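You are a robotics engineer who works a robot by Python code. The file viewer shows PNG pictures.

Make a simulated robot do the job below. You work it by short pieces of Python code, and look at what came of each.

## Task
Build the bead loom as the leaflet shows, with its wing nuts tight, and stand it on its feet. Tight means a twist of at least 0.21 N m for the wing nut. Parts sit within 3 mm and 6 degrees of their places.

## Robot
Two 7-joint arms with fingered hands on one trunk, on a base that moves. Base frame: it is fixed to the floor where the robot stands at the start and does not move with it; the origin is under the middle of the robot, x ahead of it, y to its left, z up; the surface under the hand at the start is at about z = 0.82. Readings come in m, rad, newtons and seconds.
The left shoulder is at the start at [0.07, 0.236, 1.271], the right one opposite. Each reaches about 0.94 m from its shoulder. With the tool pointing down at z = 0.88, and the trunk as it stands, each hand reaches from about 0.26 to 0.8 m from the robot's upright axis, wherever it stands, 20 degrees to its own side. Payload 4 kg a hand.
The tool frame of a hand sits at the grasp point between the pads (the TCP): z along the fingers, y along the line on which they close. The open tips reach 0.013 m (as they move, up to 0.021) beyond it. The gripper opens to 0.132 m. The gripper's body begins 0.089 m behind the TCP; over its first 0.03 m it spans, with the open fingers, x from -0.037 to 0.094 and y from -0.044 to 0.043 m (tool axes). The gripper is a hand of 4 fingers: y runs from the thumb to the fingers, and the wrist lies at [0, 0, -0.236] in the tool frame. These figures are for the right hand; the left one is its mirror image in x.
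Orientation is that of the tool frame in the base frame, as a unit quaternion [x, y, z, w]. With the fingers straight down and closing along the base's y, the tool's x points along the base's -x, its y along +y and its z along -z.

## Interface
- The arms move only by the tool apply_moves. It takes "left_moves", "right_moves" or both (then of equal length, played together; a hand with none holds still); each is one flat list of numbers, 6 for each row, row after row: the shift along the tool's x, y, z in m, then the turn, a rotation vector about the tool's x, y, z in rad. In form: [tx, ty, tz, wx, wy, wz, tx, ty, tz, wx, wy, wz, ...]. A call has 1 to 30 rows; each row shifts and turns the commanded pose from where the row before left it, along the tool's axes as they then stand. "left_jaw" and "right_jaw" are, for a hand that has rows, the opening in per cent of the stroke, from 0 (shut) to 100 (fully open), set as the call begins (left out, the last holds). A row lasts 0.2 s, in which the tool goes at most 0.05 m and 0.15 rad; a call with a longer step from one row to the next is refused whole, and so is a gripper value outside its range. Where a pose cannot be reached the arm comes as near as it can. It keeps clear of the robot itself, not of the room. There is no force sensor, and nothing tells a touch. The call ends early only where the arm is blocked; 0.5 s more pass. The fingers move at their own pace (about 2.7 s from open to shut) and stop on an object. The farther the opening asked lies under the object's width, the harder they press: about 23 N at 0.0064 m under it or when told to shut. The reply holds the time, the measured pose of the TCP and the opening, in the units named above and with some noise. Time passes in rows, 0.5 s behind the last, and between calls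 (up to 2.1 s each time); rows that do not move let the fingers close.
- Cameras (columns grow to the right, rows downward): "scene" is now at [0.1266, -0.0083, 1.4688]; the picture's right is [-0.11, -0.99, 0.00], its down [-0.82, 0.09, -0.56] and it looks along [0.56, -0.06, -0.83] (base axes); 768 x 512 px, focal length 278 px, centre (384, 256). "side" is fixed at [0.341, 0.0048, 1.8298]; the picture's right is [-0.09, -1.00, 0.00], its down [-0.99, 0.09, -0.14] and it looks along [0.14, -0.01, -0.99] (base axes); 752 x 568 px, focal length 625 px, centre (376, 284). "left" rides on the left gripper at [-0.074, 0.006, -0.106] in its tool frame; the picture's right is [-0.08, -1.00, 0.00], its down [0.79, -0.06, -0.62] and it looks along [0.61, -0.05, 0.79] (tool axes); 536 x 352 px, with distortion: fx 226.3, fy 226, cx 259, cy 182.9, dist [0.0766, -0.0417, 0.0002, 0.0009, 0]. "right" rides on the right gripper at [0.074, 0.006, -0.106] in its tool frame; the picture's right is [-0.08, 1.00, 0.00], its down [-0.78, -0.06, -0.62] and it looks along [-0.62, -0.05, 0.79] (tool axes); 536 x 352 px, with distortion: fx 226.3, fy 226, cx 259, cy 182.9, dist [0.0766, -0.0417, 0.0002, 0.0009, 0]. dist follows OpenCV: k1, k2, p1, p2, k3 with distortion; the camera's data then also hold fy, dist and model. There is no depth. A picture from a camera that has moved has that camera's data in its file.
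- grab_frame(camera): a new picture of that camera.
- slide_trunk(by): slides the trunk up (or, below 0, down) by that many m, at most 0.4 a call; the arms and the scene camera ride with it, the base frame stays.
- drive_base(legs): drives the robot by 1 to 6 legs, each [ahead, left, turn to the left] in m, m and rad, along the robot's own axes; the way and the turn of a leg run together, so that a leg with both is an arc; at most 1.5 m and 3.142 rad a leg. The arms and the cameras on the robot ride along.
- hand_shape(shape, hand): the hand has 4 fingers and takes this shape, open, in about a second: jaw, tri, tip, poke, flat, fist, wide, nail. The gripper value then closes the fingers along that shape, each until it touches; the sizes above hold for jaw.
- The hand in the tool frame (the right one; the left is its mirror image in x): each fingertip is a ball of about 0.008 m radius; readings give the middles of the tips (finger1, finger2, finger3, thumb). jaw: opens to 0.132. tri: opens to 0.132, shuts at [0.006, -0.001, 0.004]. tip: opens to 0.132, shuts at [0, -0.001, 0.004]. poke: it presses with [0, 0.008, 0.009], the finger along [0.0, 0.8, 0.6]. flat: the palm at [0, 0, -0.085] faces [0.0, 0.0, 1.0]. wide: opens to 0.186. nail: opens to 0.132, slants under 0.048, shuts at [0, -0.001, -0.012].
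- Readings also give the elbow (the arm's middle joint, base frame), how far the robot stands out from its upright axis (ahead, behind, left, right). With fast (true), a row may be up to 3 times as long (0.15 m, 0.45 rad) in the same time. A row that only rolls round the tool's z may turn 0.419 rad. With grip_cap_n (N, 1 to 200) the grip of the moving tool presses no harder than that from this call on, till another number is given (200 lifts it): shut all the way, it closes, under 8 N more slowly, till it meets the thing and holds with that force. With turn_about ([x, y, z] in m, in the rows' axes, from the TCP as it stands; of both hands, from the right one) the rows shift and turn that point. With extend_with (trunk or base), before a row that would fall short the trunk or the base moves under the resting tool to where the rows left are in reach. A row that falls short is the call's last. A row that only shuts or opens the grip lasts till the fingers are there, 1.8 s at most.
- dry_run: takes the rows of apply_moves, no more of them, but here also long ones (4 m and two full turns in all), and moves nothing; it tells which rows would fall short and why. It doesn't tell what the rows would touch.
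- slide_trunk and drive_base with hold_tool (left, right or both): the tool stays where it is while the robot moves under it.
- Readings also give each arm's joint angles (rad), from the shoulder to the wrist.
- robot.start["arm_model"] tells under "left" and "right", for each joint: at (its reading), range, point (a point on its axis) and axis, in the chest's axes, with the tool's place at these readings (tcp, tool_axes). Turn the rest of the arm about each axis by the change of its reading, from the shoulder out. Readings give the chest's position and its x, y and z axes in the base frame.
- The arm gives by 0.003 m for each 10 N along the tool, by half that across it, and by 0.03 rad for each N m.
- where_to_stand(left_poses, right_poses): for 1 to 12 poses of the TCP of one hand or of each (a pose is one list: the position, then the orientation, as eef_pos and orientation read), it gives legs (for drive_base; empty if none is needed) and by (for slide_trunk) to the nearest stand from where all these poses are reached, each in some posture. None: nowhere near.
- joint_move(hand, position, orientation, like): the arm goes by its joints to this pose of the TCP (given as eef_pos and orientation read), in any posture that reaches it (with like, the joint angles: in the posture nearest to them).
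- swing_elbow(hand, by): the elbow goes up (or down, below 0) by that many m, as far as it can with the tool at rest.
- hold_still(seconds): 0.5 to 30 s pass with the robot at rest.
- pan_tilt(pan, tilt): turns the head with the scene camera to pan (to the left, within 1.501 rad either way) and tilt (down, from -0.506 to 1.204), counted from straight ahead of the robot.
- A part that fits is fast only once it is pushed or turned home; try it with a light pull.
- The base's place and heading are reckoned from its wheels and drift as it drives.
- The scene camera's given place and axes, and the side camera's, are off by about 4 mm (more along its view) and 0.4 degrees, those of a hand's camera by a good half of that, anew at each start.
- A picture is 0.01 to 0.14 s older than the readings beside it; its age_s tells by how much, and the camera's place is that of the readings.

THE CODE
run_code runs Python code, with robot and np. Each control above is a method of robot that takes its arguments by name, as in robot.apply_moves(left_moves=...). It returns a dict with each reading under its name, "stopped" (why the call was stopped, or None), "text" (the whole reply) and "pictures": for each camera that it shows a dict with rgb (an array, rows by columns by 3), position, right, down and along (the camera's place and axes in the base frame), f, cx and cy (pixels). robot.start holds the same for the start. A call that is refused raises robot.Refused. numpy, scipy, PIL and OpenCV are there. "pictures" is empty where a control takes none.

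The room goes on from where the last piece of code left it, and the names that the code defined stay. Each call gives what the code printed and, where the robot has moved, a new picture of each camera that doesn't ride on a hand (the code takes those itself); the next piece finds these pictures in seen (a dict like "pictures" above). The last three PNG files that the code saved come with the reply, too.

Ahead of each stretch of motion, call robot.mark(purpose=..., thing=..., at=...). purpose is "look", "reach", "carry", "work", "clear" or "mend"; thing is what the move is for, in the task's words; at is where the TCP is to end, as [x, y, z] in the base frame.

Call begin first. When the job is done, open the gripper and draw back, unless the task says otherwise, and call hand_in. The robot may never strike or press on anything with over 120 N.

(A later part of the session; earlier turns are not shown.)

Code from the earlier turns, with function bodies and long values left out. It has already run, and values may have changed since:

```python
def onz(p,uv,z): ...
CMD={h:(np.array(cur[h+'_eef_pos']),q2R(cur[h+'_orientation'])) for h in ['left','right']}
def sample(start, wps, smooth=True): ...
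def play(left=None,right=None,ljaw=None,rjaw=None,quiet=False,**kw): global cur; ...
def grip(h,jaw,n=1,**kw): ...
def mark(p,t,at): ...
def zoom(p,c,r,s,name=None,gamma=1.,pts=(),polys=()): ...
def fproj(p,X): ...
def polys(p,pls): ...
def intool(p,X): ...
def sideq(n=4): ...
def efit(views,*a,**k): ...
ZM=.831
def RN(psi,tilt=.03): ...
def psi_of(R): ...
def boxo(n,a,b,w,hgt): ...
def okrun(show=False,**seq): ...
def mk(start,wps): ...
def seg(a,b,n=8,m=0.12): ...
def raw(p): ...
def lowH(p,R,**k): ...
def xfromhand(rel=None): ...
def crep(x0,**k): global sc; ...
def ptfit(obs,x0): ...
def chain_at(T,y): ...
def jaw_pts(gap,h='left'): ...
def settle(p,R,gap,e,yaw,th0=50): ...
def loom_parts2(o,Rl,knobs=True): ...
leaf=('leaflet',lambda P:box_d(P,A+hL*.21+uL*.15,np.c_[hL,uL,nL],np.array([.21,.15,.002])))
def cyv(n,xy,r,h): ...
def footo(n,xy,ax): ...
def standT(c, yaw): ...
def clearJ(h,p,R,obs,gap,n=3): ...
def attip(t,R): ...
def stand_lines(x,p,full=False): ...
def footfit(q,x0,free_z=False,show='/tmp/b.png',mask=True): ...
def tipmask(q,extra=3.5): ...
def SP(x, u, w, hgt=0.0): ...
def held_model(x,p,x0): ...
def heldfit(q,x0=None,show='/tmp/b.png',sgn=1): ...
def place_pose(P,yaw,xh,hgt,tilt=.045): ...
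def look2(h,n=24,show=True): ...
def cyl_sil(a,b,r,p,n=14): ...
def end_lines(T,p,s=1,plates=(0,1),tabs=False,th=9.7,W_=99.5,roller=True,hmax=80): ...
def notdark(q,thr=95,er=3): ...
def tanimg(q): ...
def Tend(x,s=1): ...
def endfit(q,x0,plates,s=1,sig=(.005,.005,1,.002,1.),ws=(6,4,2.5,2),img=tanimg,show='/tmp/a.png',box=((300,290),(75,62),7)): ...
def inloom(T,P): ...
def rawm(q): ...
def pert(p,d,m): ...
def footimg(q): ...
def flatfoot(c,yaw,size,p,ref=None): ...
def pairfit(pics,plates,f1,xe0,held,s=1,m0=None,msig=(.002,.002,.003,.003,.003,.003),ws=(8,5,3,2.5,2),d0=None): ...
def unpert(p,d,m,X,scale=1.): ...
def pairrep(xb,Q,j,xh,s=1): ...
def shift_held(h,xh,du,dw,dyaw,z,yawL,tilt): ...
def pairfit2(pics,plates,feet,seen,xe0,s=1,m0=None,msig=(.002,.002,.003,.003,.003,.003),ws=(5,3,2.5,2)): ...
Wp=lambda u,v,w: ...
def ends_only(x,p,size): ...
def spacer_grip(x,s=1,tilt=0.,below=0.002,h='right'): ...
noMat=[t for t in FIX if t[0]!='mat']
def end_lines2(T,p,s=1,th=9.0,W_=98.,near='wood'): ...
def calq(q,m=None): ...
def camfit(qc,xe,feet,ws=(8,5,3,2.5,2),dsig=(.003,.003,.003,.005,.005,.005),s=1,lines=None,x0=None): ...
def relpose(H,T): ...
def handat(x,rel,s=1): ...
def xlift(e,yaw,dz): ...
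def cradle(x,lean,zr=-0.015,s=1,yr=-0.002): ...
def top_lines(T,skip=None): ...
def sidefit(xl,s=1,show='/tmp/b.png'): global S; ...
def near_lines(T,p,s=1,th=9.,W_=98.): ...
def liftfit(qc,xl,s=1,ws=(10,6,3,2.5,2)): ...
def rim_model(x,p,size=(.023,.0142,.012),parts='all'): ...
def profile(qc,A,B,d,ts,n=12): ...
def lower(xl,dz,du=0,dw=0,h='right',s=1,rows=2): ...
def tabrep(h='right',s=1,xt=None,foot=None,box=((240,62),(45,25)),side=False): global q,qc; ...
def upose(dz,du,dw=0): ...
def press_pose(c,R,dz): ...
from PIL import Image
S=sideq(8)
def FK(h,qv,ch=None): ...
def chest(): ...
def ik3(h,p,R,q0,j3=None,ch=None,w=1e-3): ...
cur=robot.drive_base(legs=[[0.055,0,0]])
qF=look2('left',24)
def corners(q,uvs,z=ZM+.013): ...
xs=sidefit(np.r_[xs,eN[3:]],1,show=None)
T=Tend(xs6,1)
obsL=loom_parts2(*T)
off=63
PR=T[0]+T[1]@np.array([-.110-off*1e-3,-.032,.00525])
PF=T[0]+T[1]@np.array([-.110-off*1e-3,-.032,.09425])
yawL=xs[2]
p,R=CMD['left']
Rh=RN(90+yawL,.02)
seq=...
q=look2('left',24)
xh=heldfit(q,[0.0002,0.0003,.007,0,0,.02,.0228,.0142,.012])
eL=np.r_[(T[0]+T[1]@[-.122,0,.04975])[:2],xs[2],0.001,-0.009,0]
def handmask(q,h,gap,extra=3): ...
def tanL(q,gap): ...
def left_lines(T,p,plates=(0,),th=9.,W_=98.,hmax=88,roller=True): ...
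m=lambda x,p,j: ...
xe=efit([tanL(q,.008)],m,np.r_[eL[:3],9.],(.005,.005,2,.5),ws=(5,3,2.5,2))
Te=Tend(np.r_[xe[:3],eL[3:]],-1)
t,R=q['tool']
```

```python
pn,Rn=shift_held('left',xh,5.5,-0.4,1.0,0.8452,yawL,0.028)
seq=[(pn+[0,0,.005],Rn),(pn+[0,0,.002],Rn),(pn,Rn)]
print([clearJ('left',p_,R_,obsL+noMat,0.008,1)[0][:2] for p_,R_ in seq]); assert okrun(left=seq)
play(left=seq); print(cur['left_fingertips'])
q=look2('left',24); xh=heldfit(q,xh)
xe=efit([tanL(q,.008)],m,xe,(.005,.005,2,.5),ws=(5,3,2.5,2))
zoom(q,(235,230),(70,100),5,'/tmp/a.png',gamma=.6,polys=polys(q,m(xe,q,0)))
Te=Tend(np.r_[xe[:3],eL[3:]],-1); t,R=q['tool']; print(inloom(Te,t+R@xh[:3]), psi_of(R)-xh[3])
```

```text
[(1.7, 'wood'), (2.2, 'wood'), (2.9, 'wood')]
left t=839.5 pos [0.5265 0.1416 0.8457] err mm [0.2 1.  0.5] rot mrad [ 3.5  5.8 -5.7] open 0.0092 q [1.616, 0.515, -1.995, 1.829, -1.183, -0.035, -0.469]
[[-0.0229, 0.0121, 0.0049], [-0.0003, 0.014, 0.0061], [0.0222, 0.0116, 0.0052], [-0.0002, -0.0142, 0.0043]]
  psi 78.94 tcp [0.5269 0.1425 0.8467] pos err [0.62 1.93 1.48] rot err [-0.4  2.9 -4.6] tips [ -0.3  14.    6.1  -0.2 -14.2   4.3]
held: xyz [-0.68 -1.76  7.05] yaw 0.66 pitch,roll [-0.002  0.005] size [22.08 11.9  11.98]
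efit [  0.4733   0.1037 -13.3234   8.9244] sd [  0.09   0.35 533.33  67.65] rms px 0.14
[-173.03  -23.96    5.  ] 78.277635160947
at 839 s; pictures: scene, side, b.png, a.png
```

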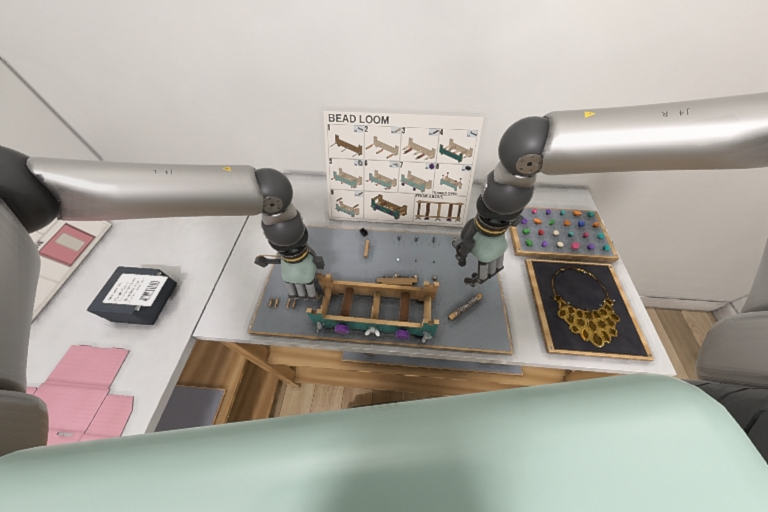

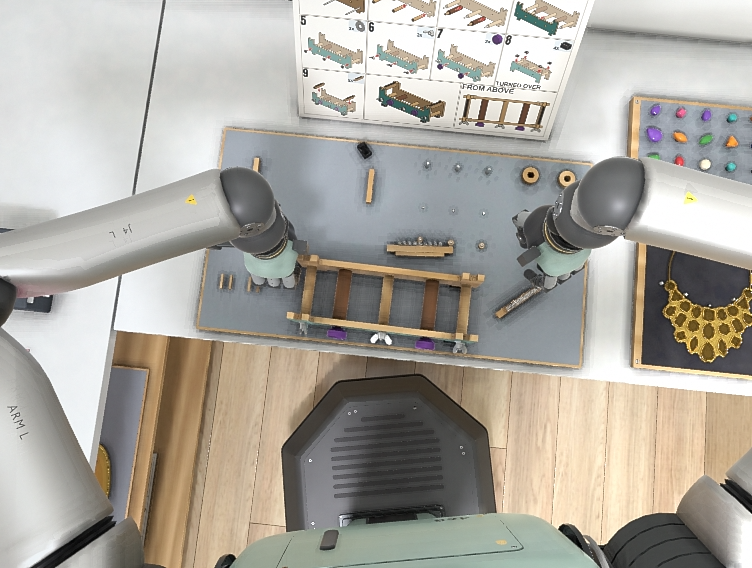

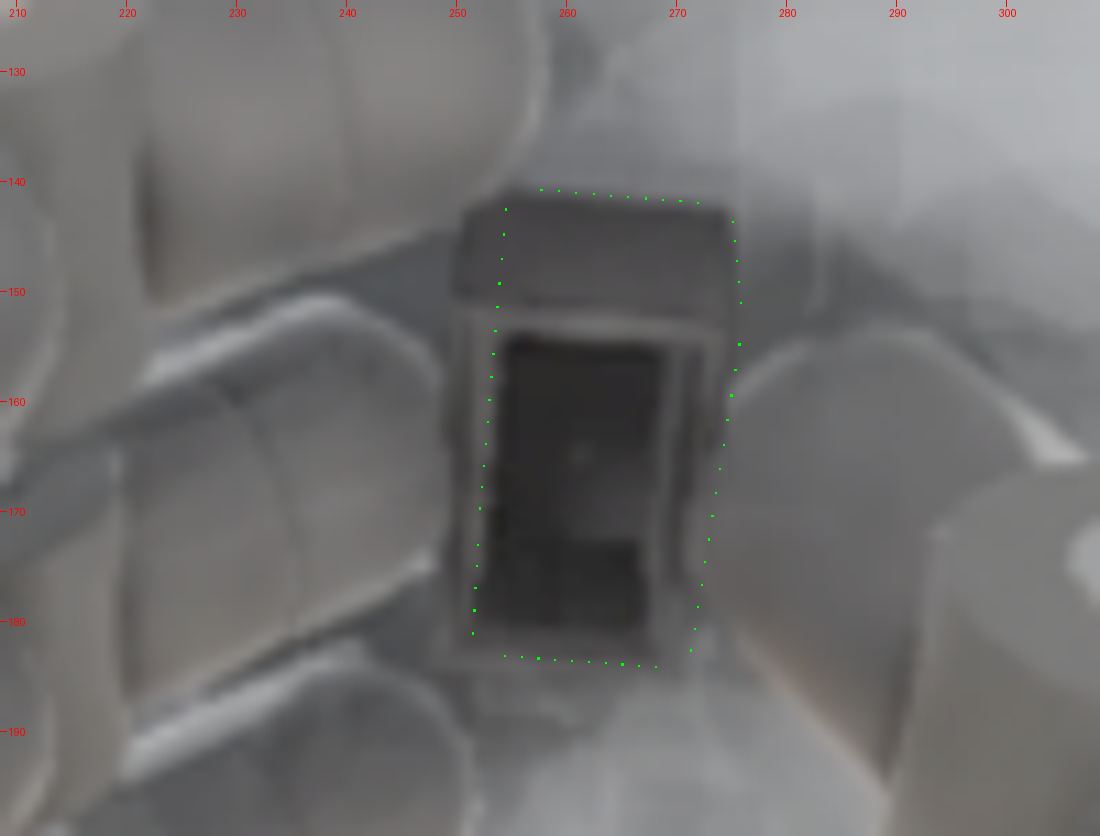

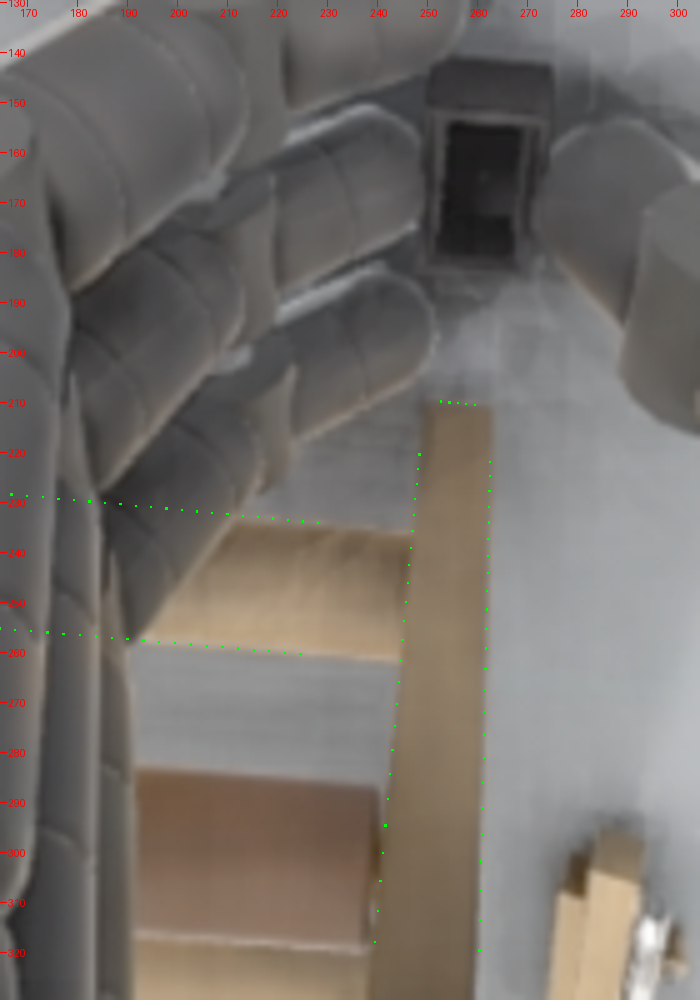

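```python
p,R=CMD['left']
play(left=[(p-[0,0,0.0007],R)]); print(cur['left_fingertips'])
mark('clear','foot',p+[0,0,0.03])
grip('left',0.022,1); print(cur['left_fingertips'])
q=look2('left',24); qP1=q
zoom(q,(259,165),(50,38),11,'/tmp/b.png',gamma=.5)
```

```text
left t=840.2 pos [0.5263 0.1405 0.846 ] err mm [-0.  -0.1  1.5] rot mrad [ 0.7  6.  -5.7] open 0.0098 q [1.616, 0.515, -1.997, 1.829, -1.182, -0.037, -0.473]
[[-0.0229, 0.0121, 0.0049], [-0.0003, 0.014, 0.0061], [0.0222, 0.0116, 0.0052], [-0.0002, -0.0142, 0.0043]]
left t=841.7 pos [0.5276 0.1404 0.8458] err mm [ 1.3 -0.2  1.3] rot mrad [ 0.7  6.  -5.7] open 0.0266 q [1.614, 0.515, -1.997, 1.827, -1.182, -0.038, -0.471]
[[-0.0227, 0.0187, 0.0053], [-0.0008, 0.0185, 0.0055], [0.0237, 0.0192, 0.0043], [-0.0002, -0.0246, 0.0033]]
  psi 78.94 tcp [0.5268 0.1416 0.8453] pos err [0.51 1.09 0.8 ] rot err [-0.7  3.  -4.5] tips [ -0.8  18.5   5.5  -0.2 -24.6   3.3]
at 842 s; pictures: scene, side, b.png
```

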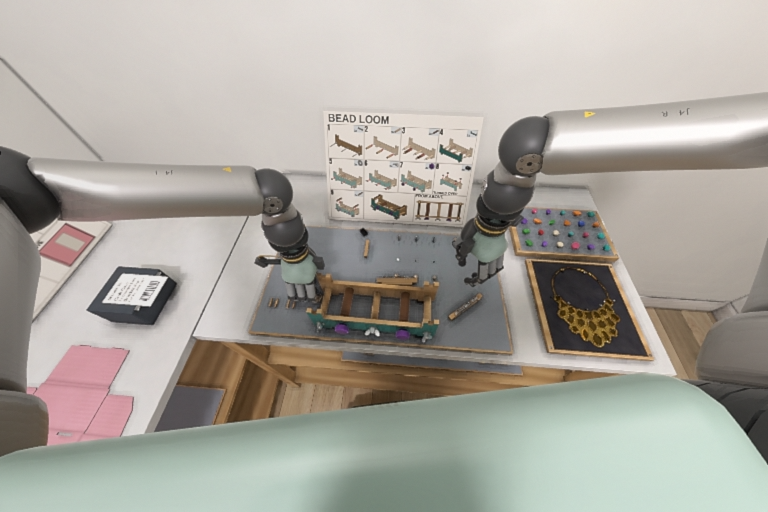

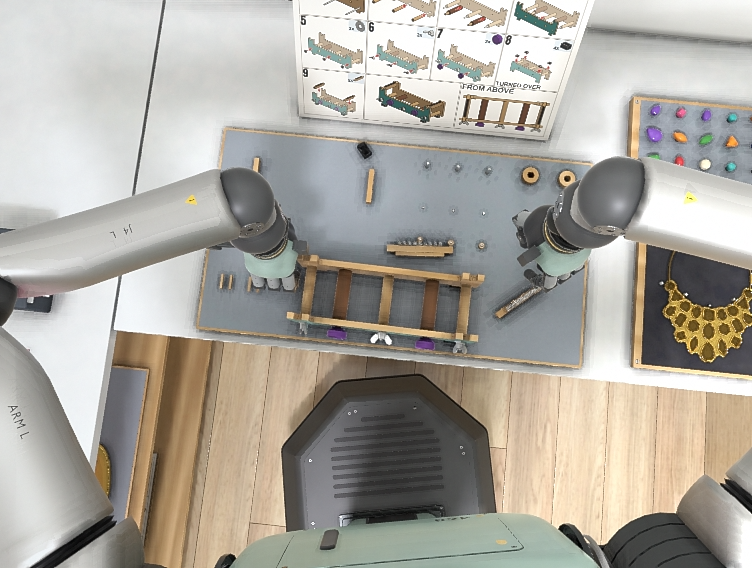

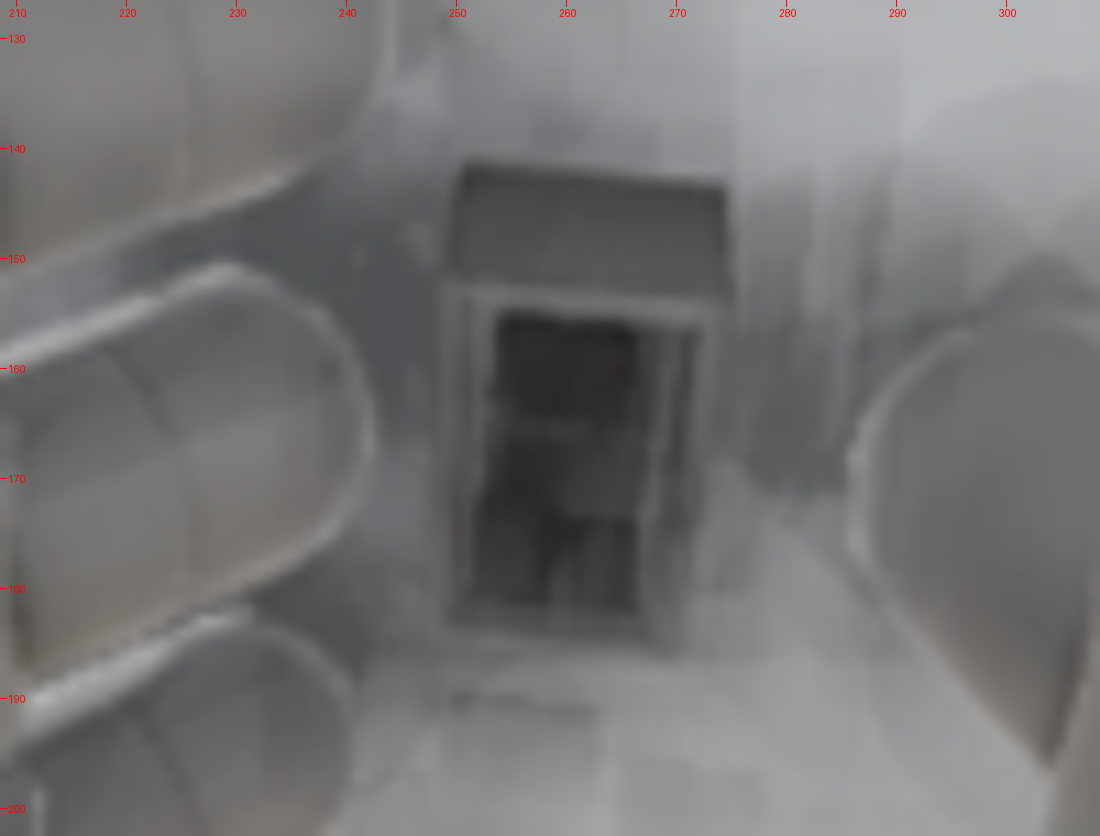

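```python
f2c=corners(qF,[(289.3,207.0),(297.6,211.7),(285.2,221.3),(276.9,216.5)])
ra=onz(qF,(264.3,223.7),ZM+.014); rb=onz(qF,(265.3,228.5),ZM+.014); print(ra,rb)
print(onz(S,(369.2,168.5),ZM+.014),onz(S,(374,169),ZM+.014))
re=(ra+rb)/2; railR2=boxo('railR',re[:2]-0.055*np.array([.984,-.179]),re[:2],.008,.014)
for dx in (0,-0.002):
  for g in (0.008,0.024):
    R=RN(f2c[2],.02); print(dx,g,clearJ('left',np.r_[f2c[:2],.846]+R[:,0]*dx,R,[railR2,leaf],g,3))
```

```text
centre [ 0.7049 -0.0049  0.844 ] L 23.01 W 13.66 yaw 27.9 30.64 in tool [132.38 -45.64  96.74]
[ 0.6712 -0.0101  0.845 ] [ 0.6688 -0.0193  0.845 ]
[ 0.6695 -0.0106  0.845 ] [ 0.668  -0.0184  0.845 ]
0 0.008 [(2.0, 'railR', 'f3.0'), (28.3, 'leaflet', 'body')]
0 0.024 [(5.3, 'railR', 'f3.0'), (28.3, 'leaflet', 'body')]
-0.002 0.008 [(3.9, 'railR', 'f3.0'), (26.9, 'leaflet', 'body')]
-0.002 0.024 [(6.8, 'railR', 'f3.0'), (26.9, 'leaflet', 'body')]
at 842 s; pictures: none, as the robot has not moved
```

```python
p,R=CMD['left']
FT1=footo('foot1',PR[:2],78.2)
seq=mk(CMD['left'],[(p+[0,0.001,.012],None,.006),(p+[0.003,0.008,.032],None,.012)])
print([clearJ('left',p_,R_,obsL+noMat+[FT1],0.022,1)[0][:2] for p_,R_ in seq])
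F2=np.r_[f2c[:2]+[-0.0002,-0.0005],0.8462]; R2=RN(29,.02)
seq2=mk(seq[-1],[(np.array([0.585,0.135,0.888]),RN(66,.02),.035),(F2+[-0.01,0.012,0.035],R2,.035),(F2+[0,0,0.02],None,.014)])
print([clearJ('left',p_,R_,obsL+noMat+[FT1],0.024,1)[0][:2] for p_,R_ in seq2])
assert okrun(left=seq+seq2+[(F2,R2)])
play(left=seq)
qP2=look2('left',24); Image.fromarray(qP2['rgb']).resize((1072,704),Image.BICUBIC).save('/tmp/b.png')
mark('reach','foot',F2)
play(left=seq2,ljaw=0.025); print(cur['left_fingertips'])
q=look2('left',16); zoom(q,(259,150),(60,45),9,'/tmp/a.png',gamma=.5)
S1=sideq(24); zoom(S1,(295,285),(45,50),9,'/tmp/c.png',gamma=.6)
```

```text
[(3.4, 'foot1'), (4.5, 'foot1'), (7.3, 'foot1'), (9.4, 'wood'), (11.0, 'wood'), (11.5, 'wood')]
[(7.5, 'wood post'), (9.2, 'wood post'), (22.7, 'wood post'), (47.1, 'wood post'), (53.3, 'railR'), (36.4, 'railR'), (31.4, 'railR'), (22.0, 'railR'), (14.8, 'railR'), (13.1, 'railR')]
left t=843.2 pos [0.5303 0.1487 0.8776] err mm [1.  0.1 1.1] rot mrad [ 0.7  6.  -5.7] open 0.0222 q [1.67, 0.55, -1.967, 1.868, -1.229, 0.009, -0.466]
  psi 78.95 tcp [0.5294 0.1499 0.876 ] pos err [ 0.09  1.36 -0.55] rot err [-1.   5.2 -4.4] tips [ -0.8  18.5   5.5  -0.3 -21.1   3.9]
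left t=846.2 pos [ 0.704  -0.0051  0.8662] err mm [-0.7  0.3 -0. ] rot mrad [-1.1 -1.3 -0.7] open 0.0244 q [1.599, -0.225, -2.278, 0.672, -1.115, 0.553, -1.621]
[[-0.023, 0.0211, 0.0051], [-0.0004, 0.0203, 0.0055], [0.0224, 0.0218, 0.0052], [0.0004, -0.022, 0.0045]]
  psi 28.97 tcp [ 0.7059 -0.0034  0.8659] pos err [ 1.18  1.95 -0.35] rot err [-0.6 -0.3 -0.6] tips [ -0.4  20.3   5.5   0.4 -22.    4.5]
at 846 s; pictures: scene, side, b.png, a.png, c.png
```

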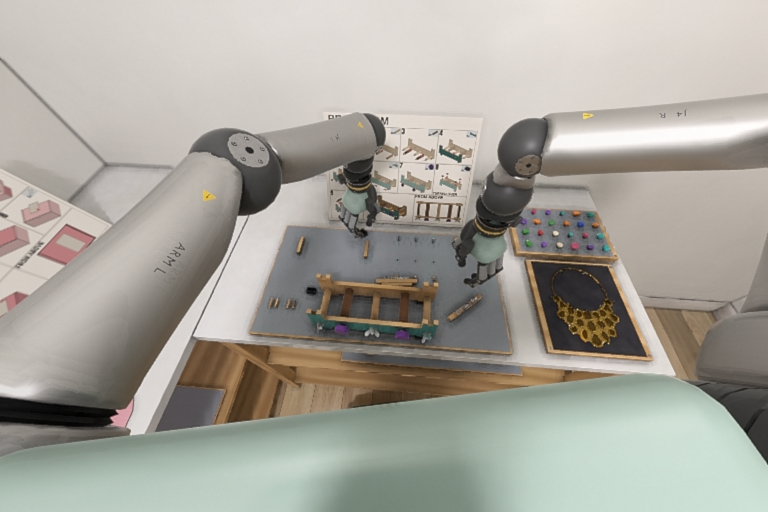

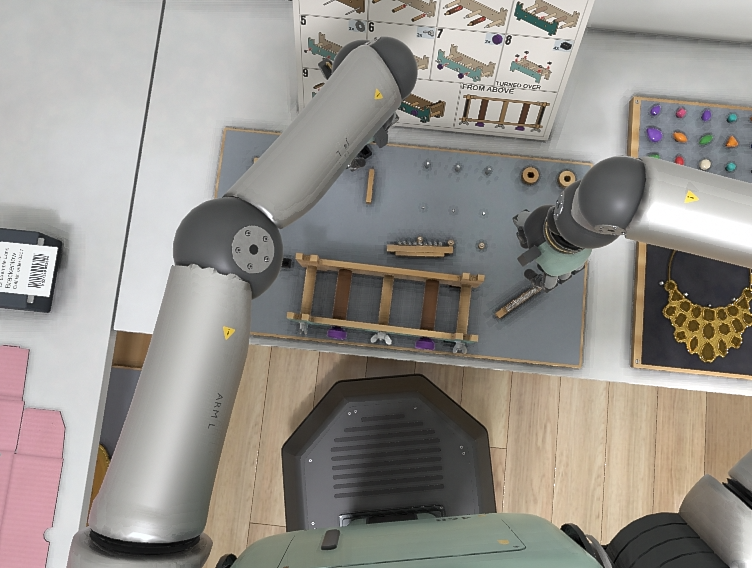

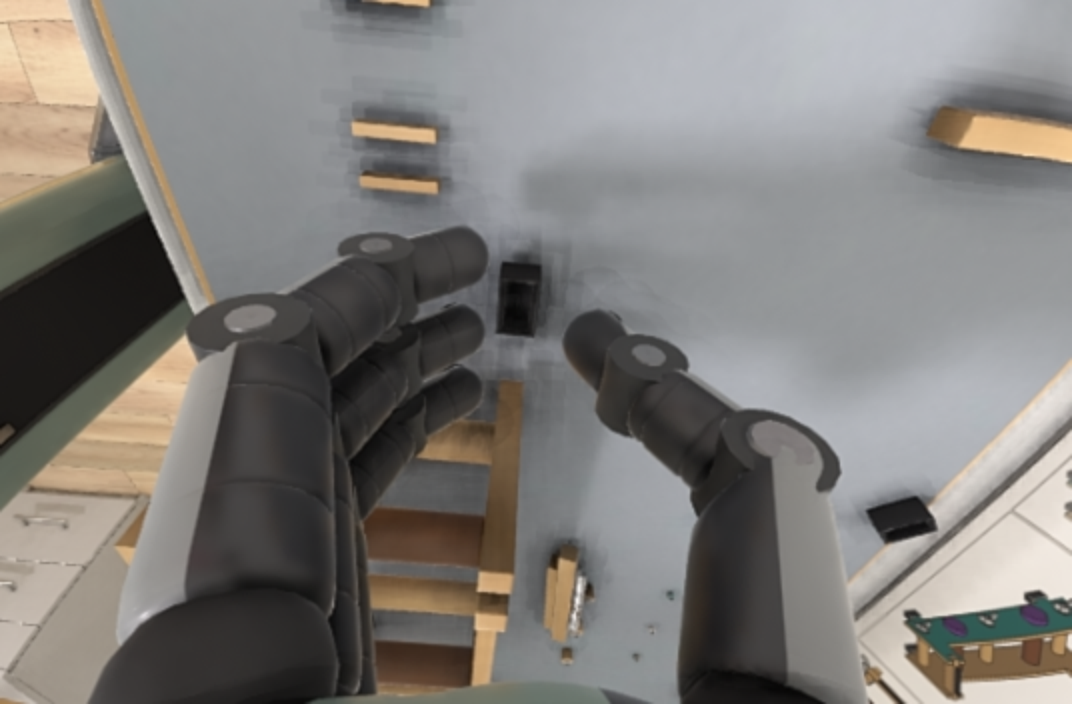

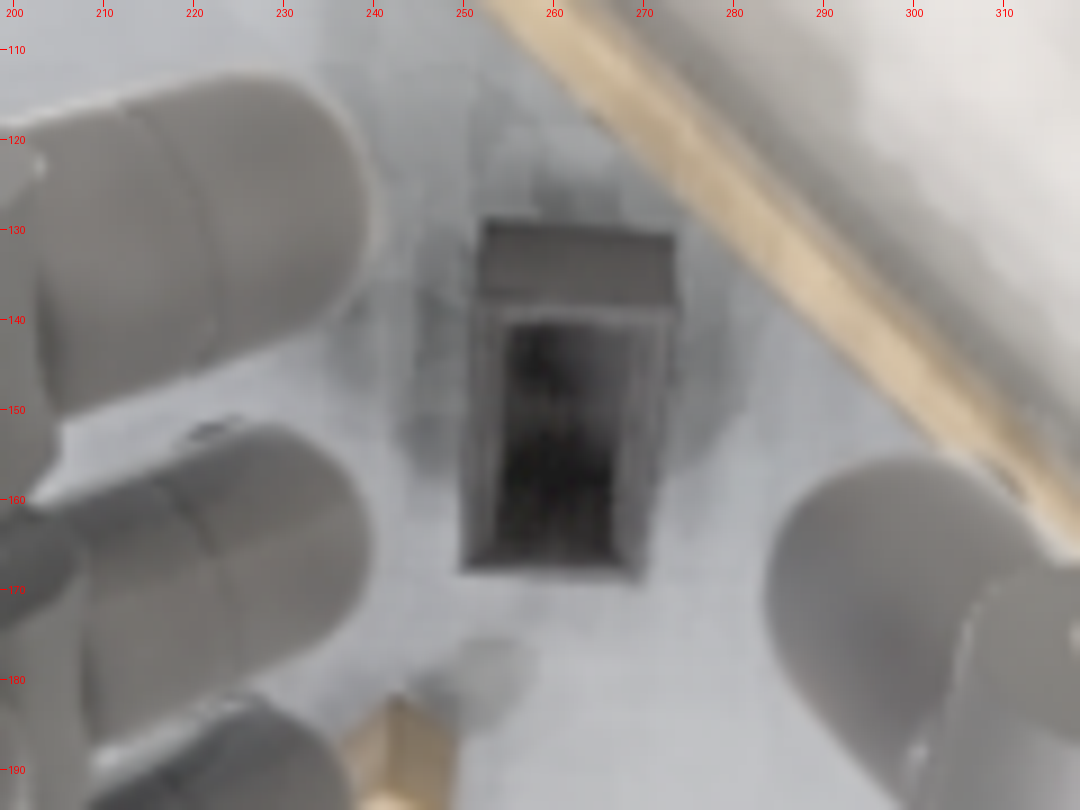

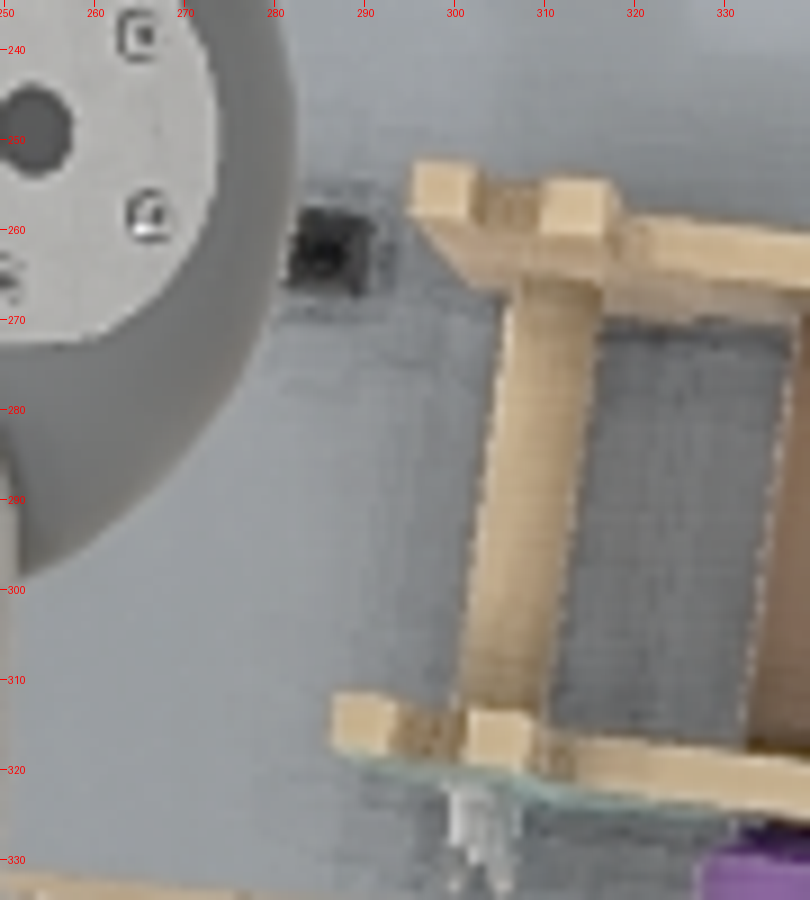

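```python
f2c=corners(q,[(251.4,137.8),(273.8,139.2),(270.0,169.8),(249.3,168.2)])
d=intool(q,np.r_[f2c[:2],ZM+.013]); p,R=CMD['left']
pg=p+R@np.array([d[0]-0.0010,d[1]+0.0011,0]); pg[2]=0.8458; R2=RN(29+0.7*(f2c[2]-29),.02); print(pg,psi_of(R2))
seq=sample(CMD['left'],[(pg+[0,0,.004],R2,.008),(pg,None,.004)],False)
print([clearJ('left',p_,R_,[railR2],0.008,1)[0][:2] for p_,R_ in seq])
assert okrun(left=seq)
play(left=seq,grip_cap_n=4); print(cur['left_fingertips'])
q=look2('left',16); zoom(q,(259,160),(60,45),9,'/tmp/a.png',gamma=.5)
```

```text
centre [ 0.7039 -0.0051  0.844 ] L 23.0 W 14.07 yaw 28.98 29.4 in tool [ 2.52 -0.96 21.84]
[ 0.7033 -0.006   0.8458] 28.983237108799045
[(6.0, 'railR'), (1.9, 'railR'), (-0.2, 'railR'), (-0.3, 'railR')]
left t=847.5 pos [ 0.7032 -0.0058  0.8459] err mm [-0.1  0.2  0.1] rot mrad [-1.1 -1.3 -0.4] open 0.0247 q [1.555, -0.248, -2.311, 0.627, -1.089, 0.56, -1.62]
[[-0.023, 0.0211, 0.0051], [-0.0004, 0.0203, 0.0055], [0.0224, 0.0218, 0.0052], [0.0004, -0.022, 0.0045]]
  psi 28.8 tcp [ 0.7024 -0.0062  0.8445] pos err [-0.92 -0.18 -1.28] rot err [-0.9  0.5 -3.1] tips [ -0.4  20.3   5.5   0.4 -22.    4.5]
at 847 s; pictures: scene, side, a.png
```

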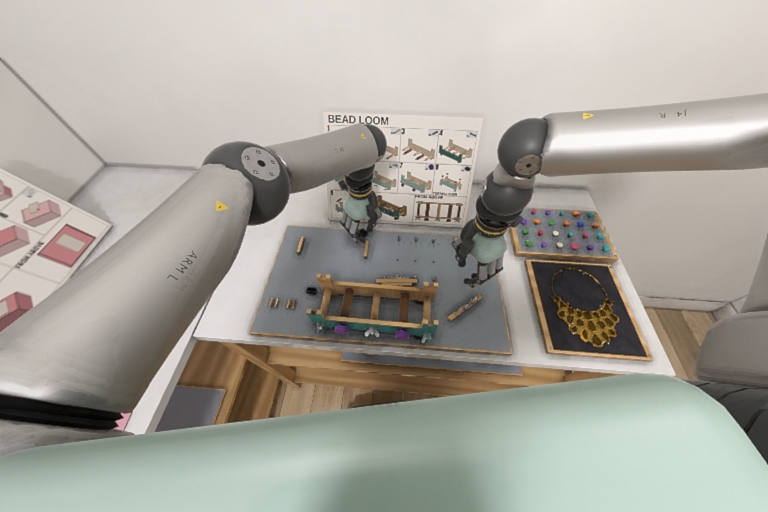

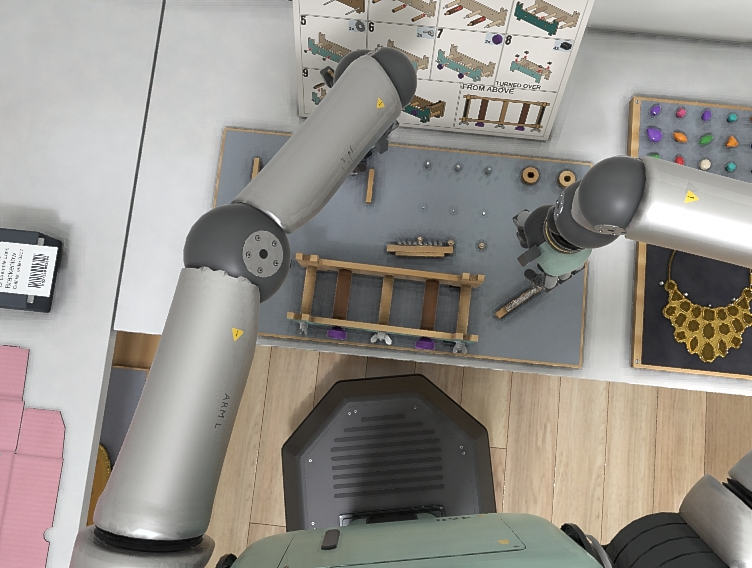

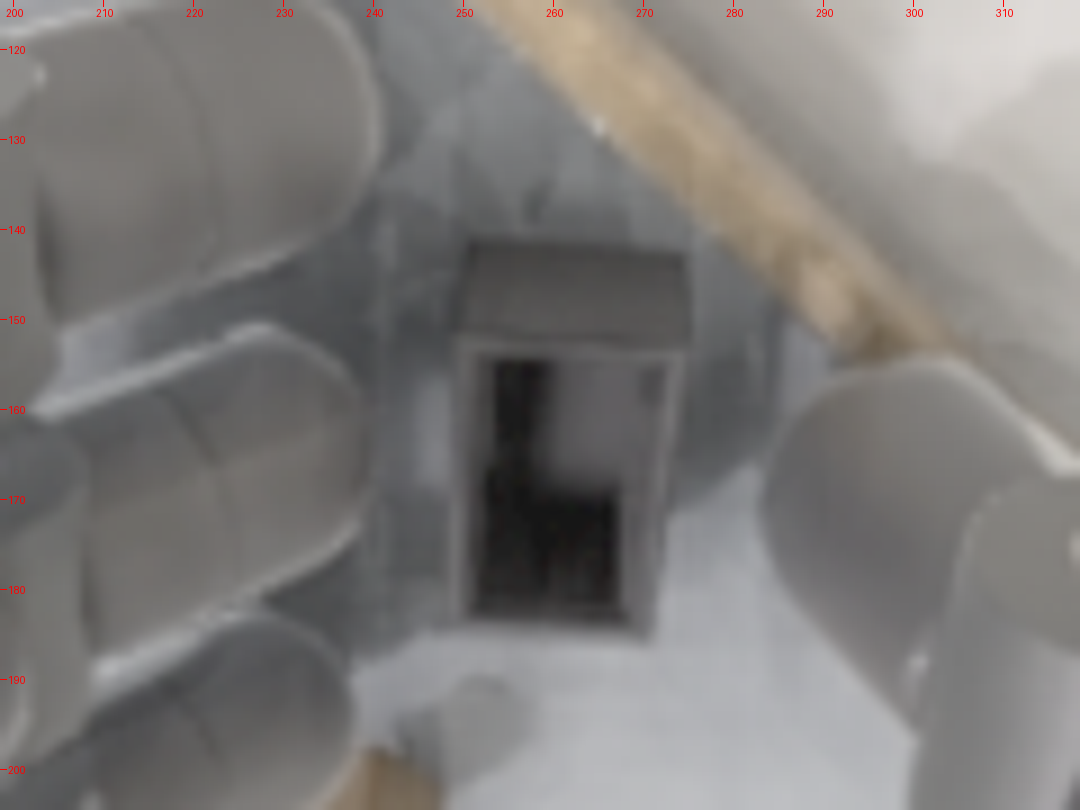

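```python
grip('left',0.010,1,grip_cap_n=4); print(cur['left_fingertips'])
qG2=look2('left',8); zoom(qG2,(259,160),(60,45),6,'/tmp/c.png',gamma=.5)
p,R=CMD['left']; Rh=RN(78.9,.028)
# rear foot as placed, in commanded coordinates
pP1=qP1['cmd'][0]; Lw=standT((0,0),-12.0)[1]; tgt=pP1+Lw[:,2]*0.089; print(pP1,tgt,PF)
seq=mk(CMD['left'],[(p+[0.0005,0.0005,.008],None,.004),(p+[-.004,0.008,.030],None,.012),(np.array([0.60,0.135,0.885]),RN(62,.025),.04),(np.array([0.51,0.185,0.878]),Rh,.035),(np.r_[tgt[:2]+[0.004,0.014],0.866],None,.03),(np.r_[tgt[:2]+[0.0004,0.002],0.855],None,.01)])
print(len(seq),[clearJ('left',p_,R_,obsL+noMat+[FT1],0.008,1)[0][:2] for p_,R_ in seq])
assert okrun(left=seq)
```

```text
left t=848.6 pos [ 0.7031 -0.0054  0.8435] err mm [-0.2  0.6 -2.3] rot mrad [-0.1  3.1 -0.3] open 0.0133 q [1.553, -0.248, -2.311, 0.625, -1.091, 0.56, -1.62]
[[-0.0232, 0.0138, 0.0039], [-0.0002, 0.0145, 0.0056], [0.0229, 0.0132, 0.0037], [0.0004, -0.0141, 0.0028]]
  psi 28.9 tcp [ 0.7033 -0.006   0.8446] pos err [ 0.02  0.05 -1.22] rot err [ 0.4  0.8 -1.4] tips [ -0.2  14.5   5.6   0.4 -14.1   2.8]
[0.5263 0.1406 0.8445] [0.4393 0.1591 0.8445] [0.4399 0.1612 0.8311]
19 [(-0.3, 'railR'), (0.3, 'railR'), (2.4, 'railR'), (10.2, 'railR'), (21.1, 'railR'), (34.4, 'railR'), (51.5, 'railR'), (62.3, 'wood post'), (39.3, 'wood post'), (23.9, 'wood post'), (21.8, 'wood post'), (24.5, 'foot1'), (28.9, 'rail4'), (25.4, 'rail4'), (18.6, 'teal post'), (14.0, 'teal'), (8.2, 'nut0'), (2.8, 'nut0'), (1.4, 'nut0')]
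at 849 s; pictures: scene, side, c.png
```

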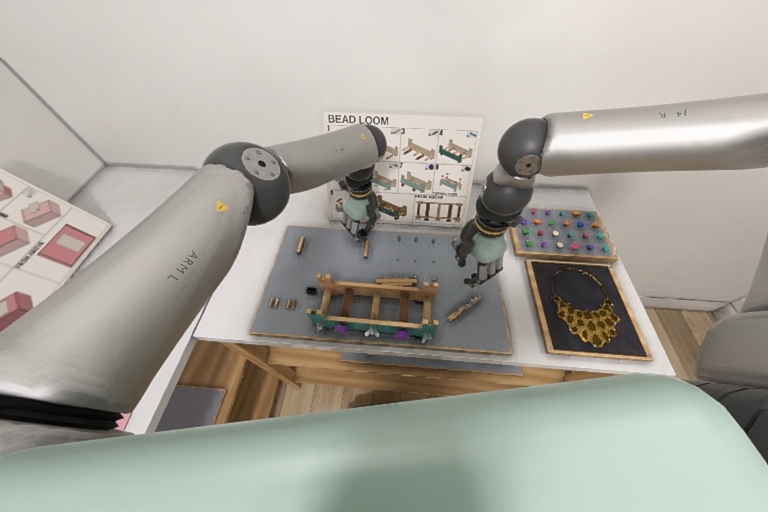

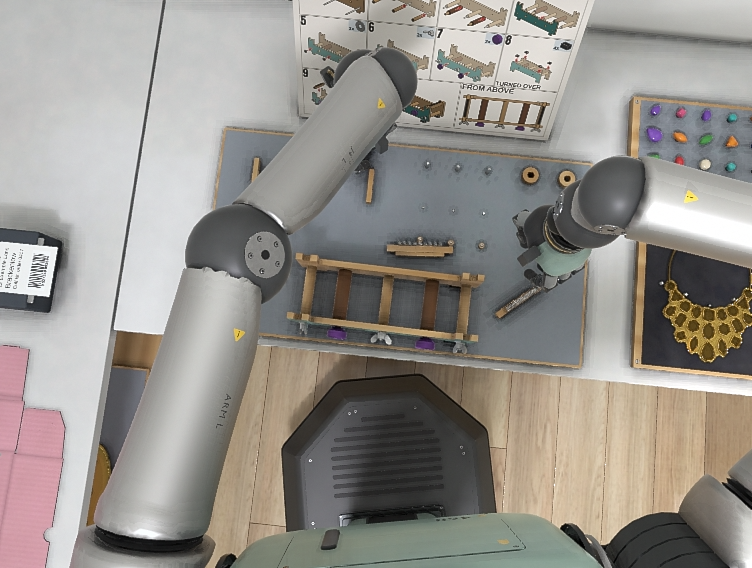

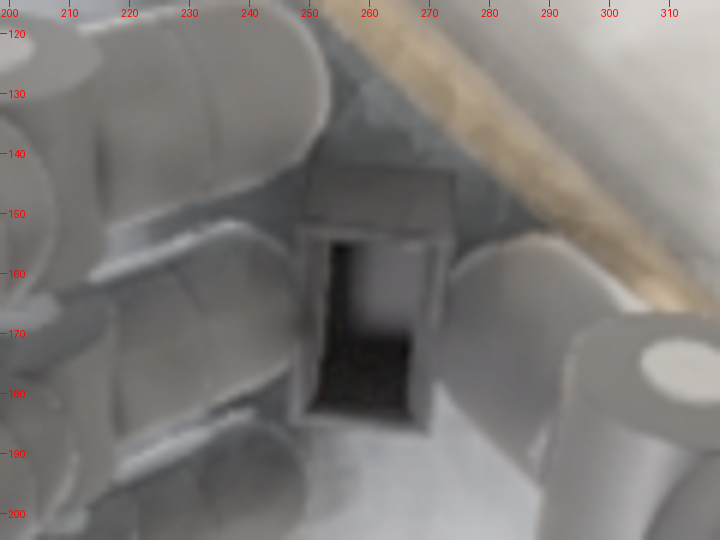

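```python
mark('carry','foot',np.r_[tgt[:2],0.8445])
play(left=seq); print(cur['left_fingertips'])
q=look2('left',32); qH2=q; Image.fromarray((255*(q['rgb']/255.)**.7).astype(np.uint8)).resize((1072,704),Image.BICUBIC).save('/tmp/a.png')
xh=heldfit(q,[0.0002,-0.0005,.0066,0.5,0,.028,.0230,.0142,.012])
```

```text
left t=853.5 pos [0.4413 0.1628 0.8553] err mm [1.6 1.7 0.3] rot mrad [ 0.7  6.  -0.4] open 0.0133 q [1.6, 0.644, -1.988, 2.147, -1.227, -0.164, -0.3]
[[-0.0232, 0.0138, 0.0039], [-0.0007, 0.0139, 0.0047], [0.0229, 0.0132, 0.0037], [0.0004, -0.0141, 0.0028]]
  psi 78.85 tcp [0.4403 0.1614 0.8557] pos err [0.63 0.38 0.65] rot err [-0.9  6.1 -0.7] tips [ -0.7  13.9   4.7   0.4 -14.1   2.8]
held: xyz [-0.15 -0.27  6.62] yaw 0.29 pitch,roll [-0.002  0.064] size [22.9  14.43 11.97]
at 853 s; pictures: scene, side, a.png, b.png
```

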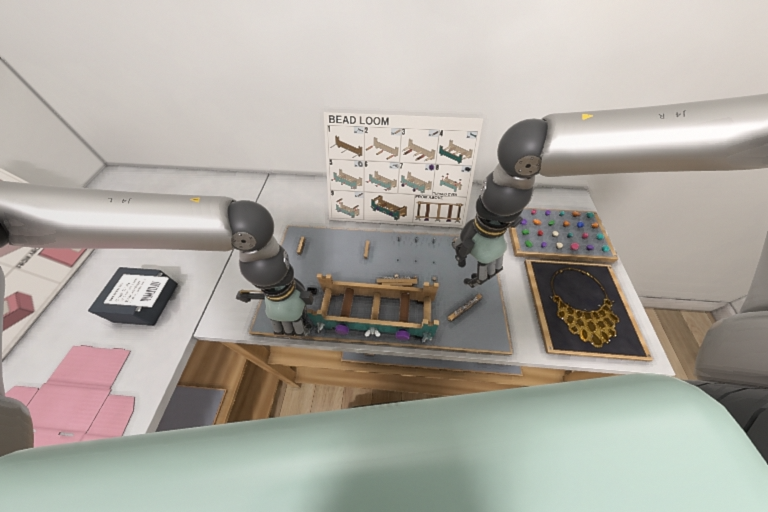

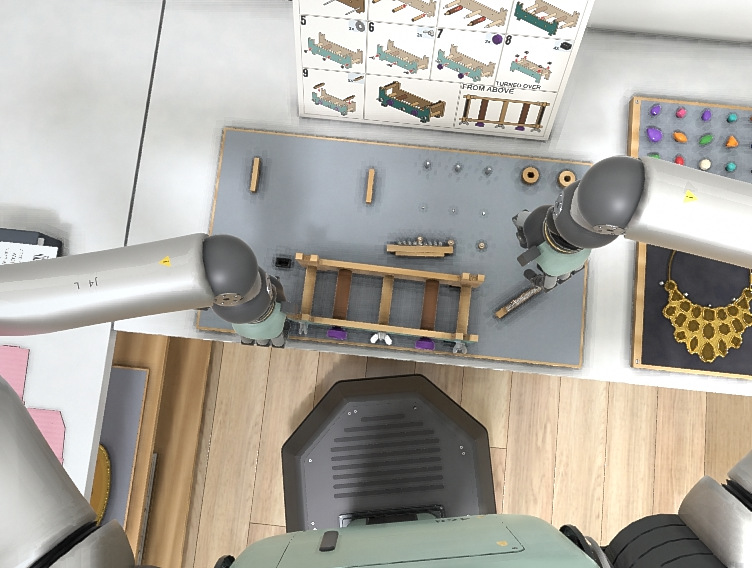

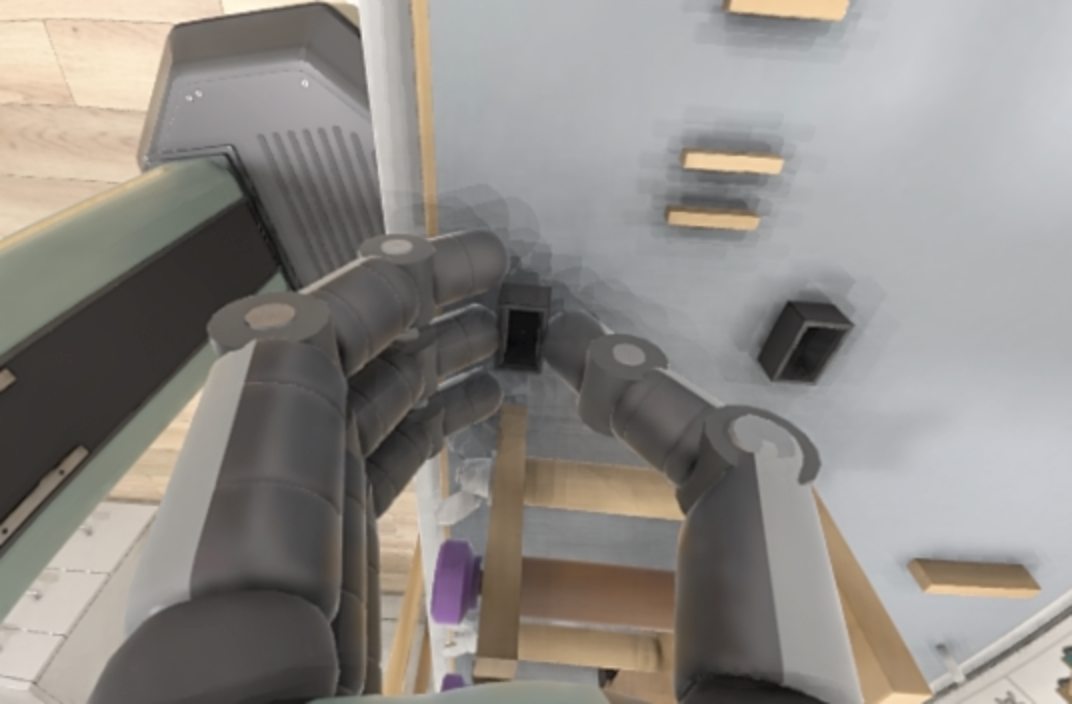

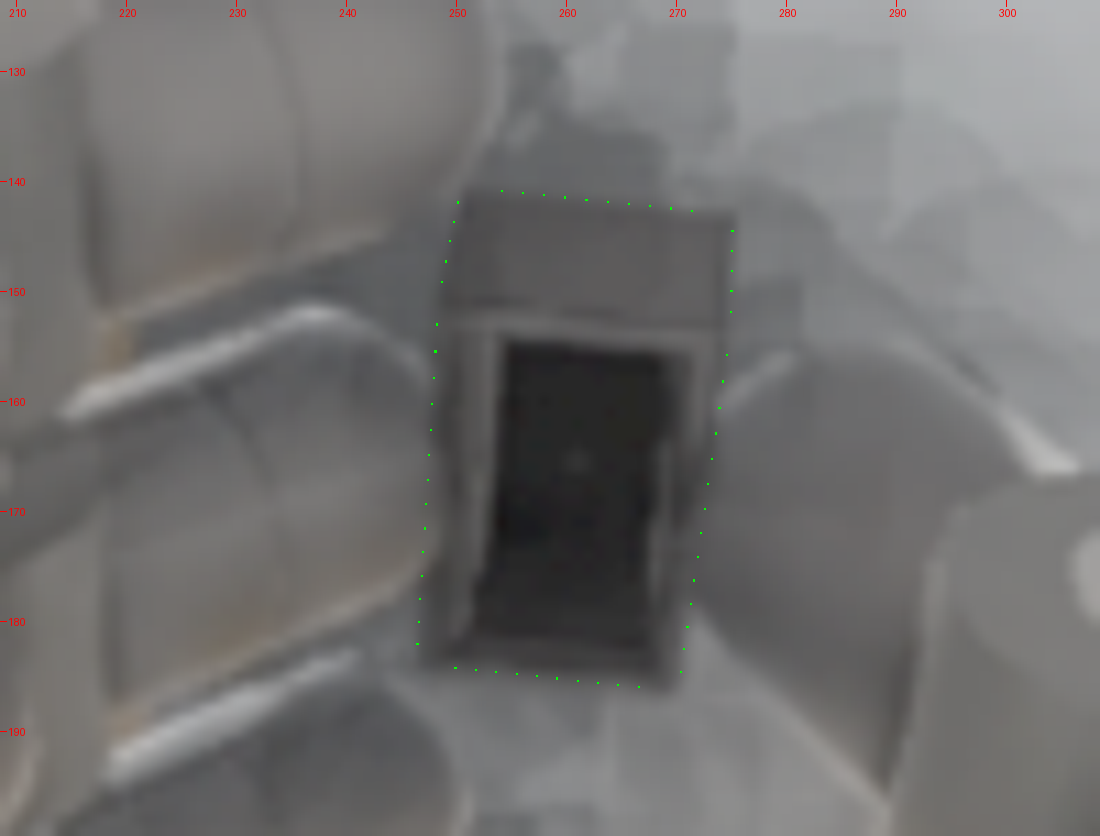

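```python
def LL(T,p,k,th,W_):
    o,R=T; W=lambda u,v,w:o+R@np.array([-u,v,w+.75])*1e-3; out=[]
    w0,w1=((0,th),(W_-th,W_))[k]
    for w in (w0,w1): out.append(seg(W(139.5,-17,w),W(139.5,58,w),24))
    out.append(seg(W(139.5,-18,w0),W(139.5,-18,w1),5,.25))
    out+=cyl_sil(W(122,0,12),W(122,0,86),.008,p,30)
    if k==1: out+=[seg(W(139.5,0,0),W(139.5,58,0),24),seg(W(139.5,45,th),W(139.5,58,th),6)]
    return out
def LLtop(T,p,k,th,W_):
    o,R=T; W=lambda u,v,w:o+R@np.array([-u,v,w+.75])*1e-3
    return [seg(W(139.5,60,a),W(139.5,60,b),5,.25) for a,b in ([(0,th)] if k==0 else [(0,th),(W_-th,W_)])]
def rawL(q,gap,extra=2):
    p=raw(q); p['mask']=handmask(q,'left',gap,extra); return p
def bundleL(items,feet,xe0,m0=np.zeros(6),ws=(5,3,2.5,2),d0=None):
    # items: (picture, plate index, gap, feet seen)
    V=[]
    for q_,k,g,sn in items: V+=[tanL(q_,g),rawL(q_,g)]
    n=len(items); nf=len(feet)
    x0=np.r_[xe0[:3],9.05,98.,.023,.0142,.012,m0,np.zeros(6*n) if d0 is None else d0,np.ravel(feet)]
    sig=np.r_[.005,.005,1,.2,.3,.0003,.0003,.0002,(.002,.002,.003,.004,.004,.004),np.tile([.0008,.0008,.0008,.002,.002,.002],n),np.tile([.003,.003,3],nf)]
    def m(x,p,j):
        i=j//2; f=pert(p,x[14+6*i:20+6*i],x[8:14]); T=Tend(np.r_[x[:3],0,-.009,0],-1)
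        if j%2==0: L=LL(T,p,items[i][1],x[3],x[4])
        else:
            L=LLtop(T,p,items[i][1],x[3],x[4])
            for a in items[i][3]: o=14+6*n+3*a; L+=flatfoot(x[o:o+2],x[o+2],x[5:8],p,feet[a])
        return [f(a) for a in L]
    x=efit(V,m,x0,sig,ws=ws,verbose=False); T=Tend(np.r_[x[:3],0,-.009,0],-1)
    print('loom',x[:3].round(4),'th,W',x[3:5].round(2),'size',(x[5:8]*1e3).round(2),'mount',(x[8:14]*1e3).round(1))
    for i in range(n): print('   d',(x[14+6*i:20+6*i]*1e3).round(1))
    for a in range(nf): o=14+6*n+3*a; print('foot',a,inloom(T,np.r_[x[o:o+2],ZM+.006]),'yaw rel',round(x[o+2]-90-x[2],2),'plate centres',round(.75+x[3]/2,2),round(.75+x[4]-x[3]/2,2))
    return x,m,T
fR0=np.r_[onz(qP2,(259.5,150),ZM+.008)[:2],78]; print(fR0)
items=[(qP1,0,.024,[0]),(qP2,0,.022,[0]),(qH2,1,.011,[0])]
xb,mb,Tb=bundleL(items,[fR0],[.4731,.1030,-12.3],ws=(7,5,3,2.5,2))
def showb(x,m,items,i,c,r,s,name): q_=items[i][0]; return zoom(q_,c,r,s,name,gamma=.6,polys=polys(q_,m(x,q_,2*i)+m(x,q_,2*i+1)))
showb(xb,mb,items,2,(350,240),(125,110),5,'/tmp/a.png'); showb(xb,mb,items,1,(245,215),(55,95),6,'/tmp/b.png'); showb(xb,mb,items,0,(245,235),(55,105),5,'/tmp/c.png')
```

```text
[ 0.5271  0.1422 78.    ]
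loom [  0.4732   0.1024 -12.2657] th,W [ 8.98 98.22] size [23.18 14.34 11.85] mount [-0.6 -0.1  0.2 -4.2  0.8 -0.8]
   d [-0.1  0.  -0.4  0.1  0.3 -0.3]
   d [ 0.5 -0.4  0.8  0.9  0.  -0.2]
   d [-0.3  0.5 -0.3 -1.2  0.5  0.8]
foot 0 [-171.64  -25.55    5.96] yaw rel 1.33 plate centres 5.24 94.48
at 853 s; pictures: a.png, b.png, c.png
```

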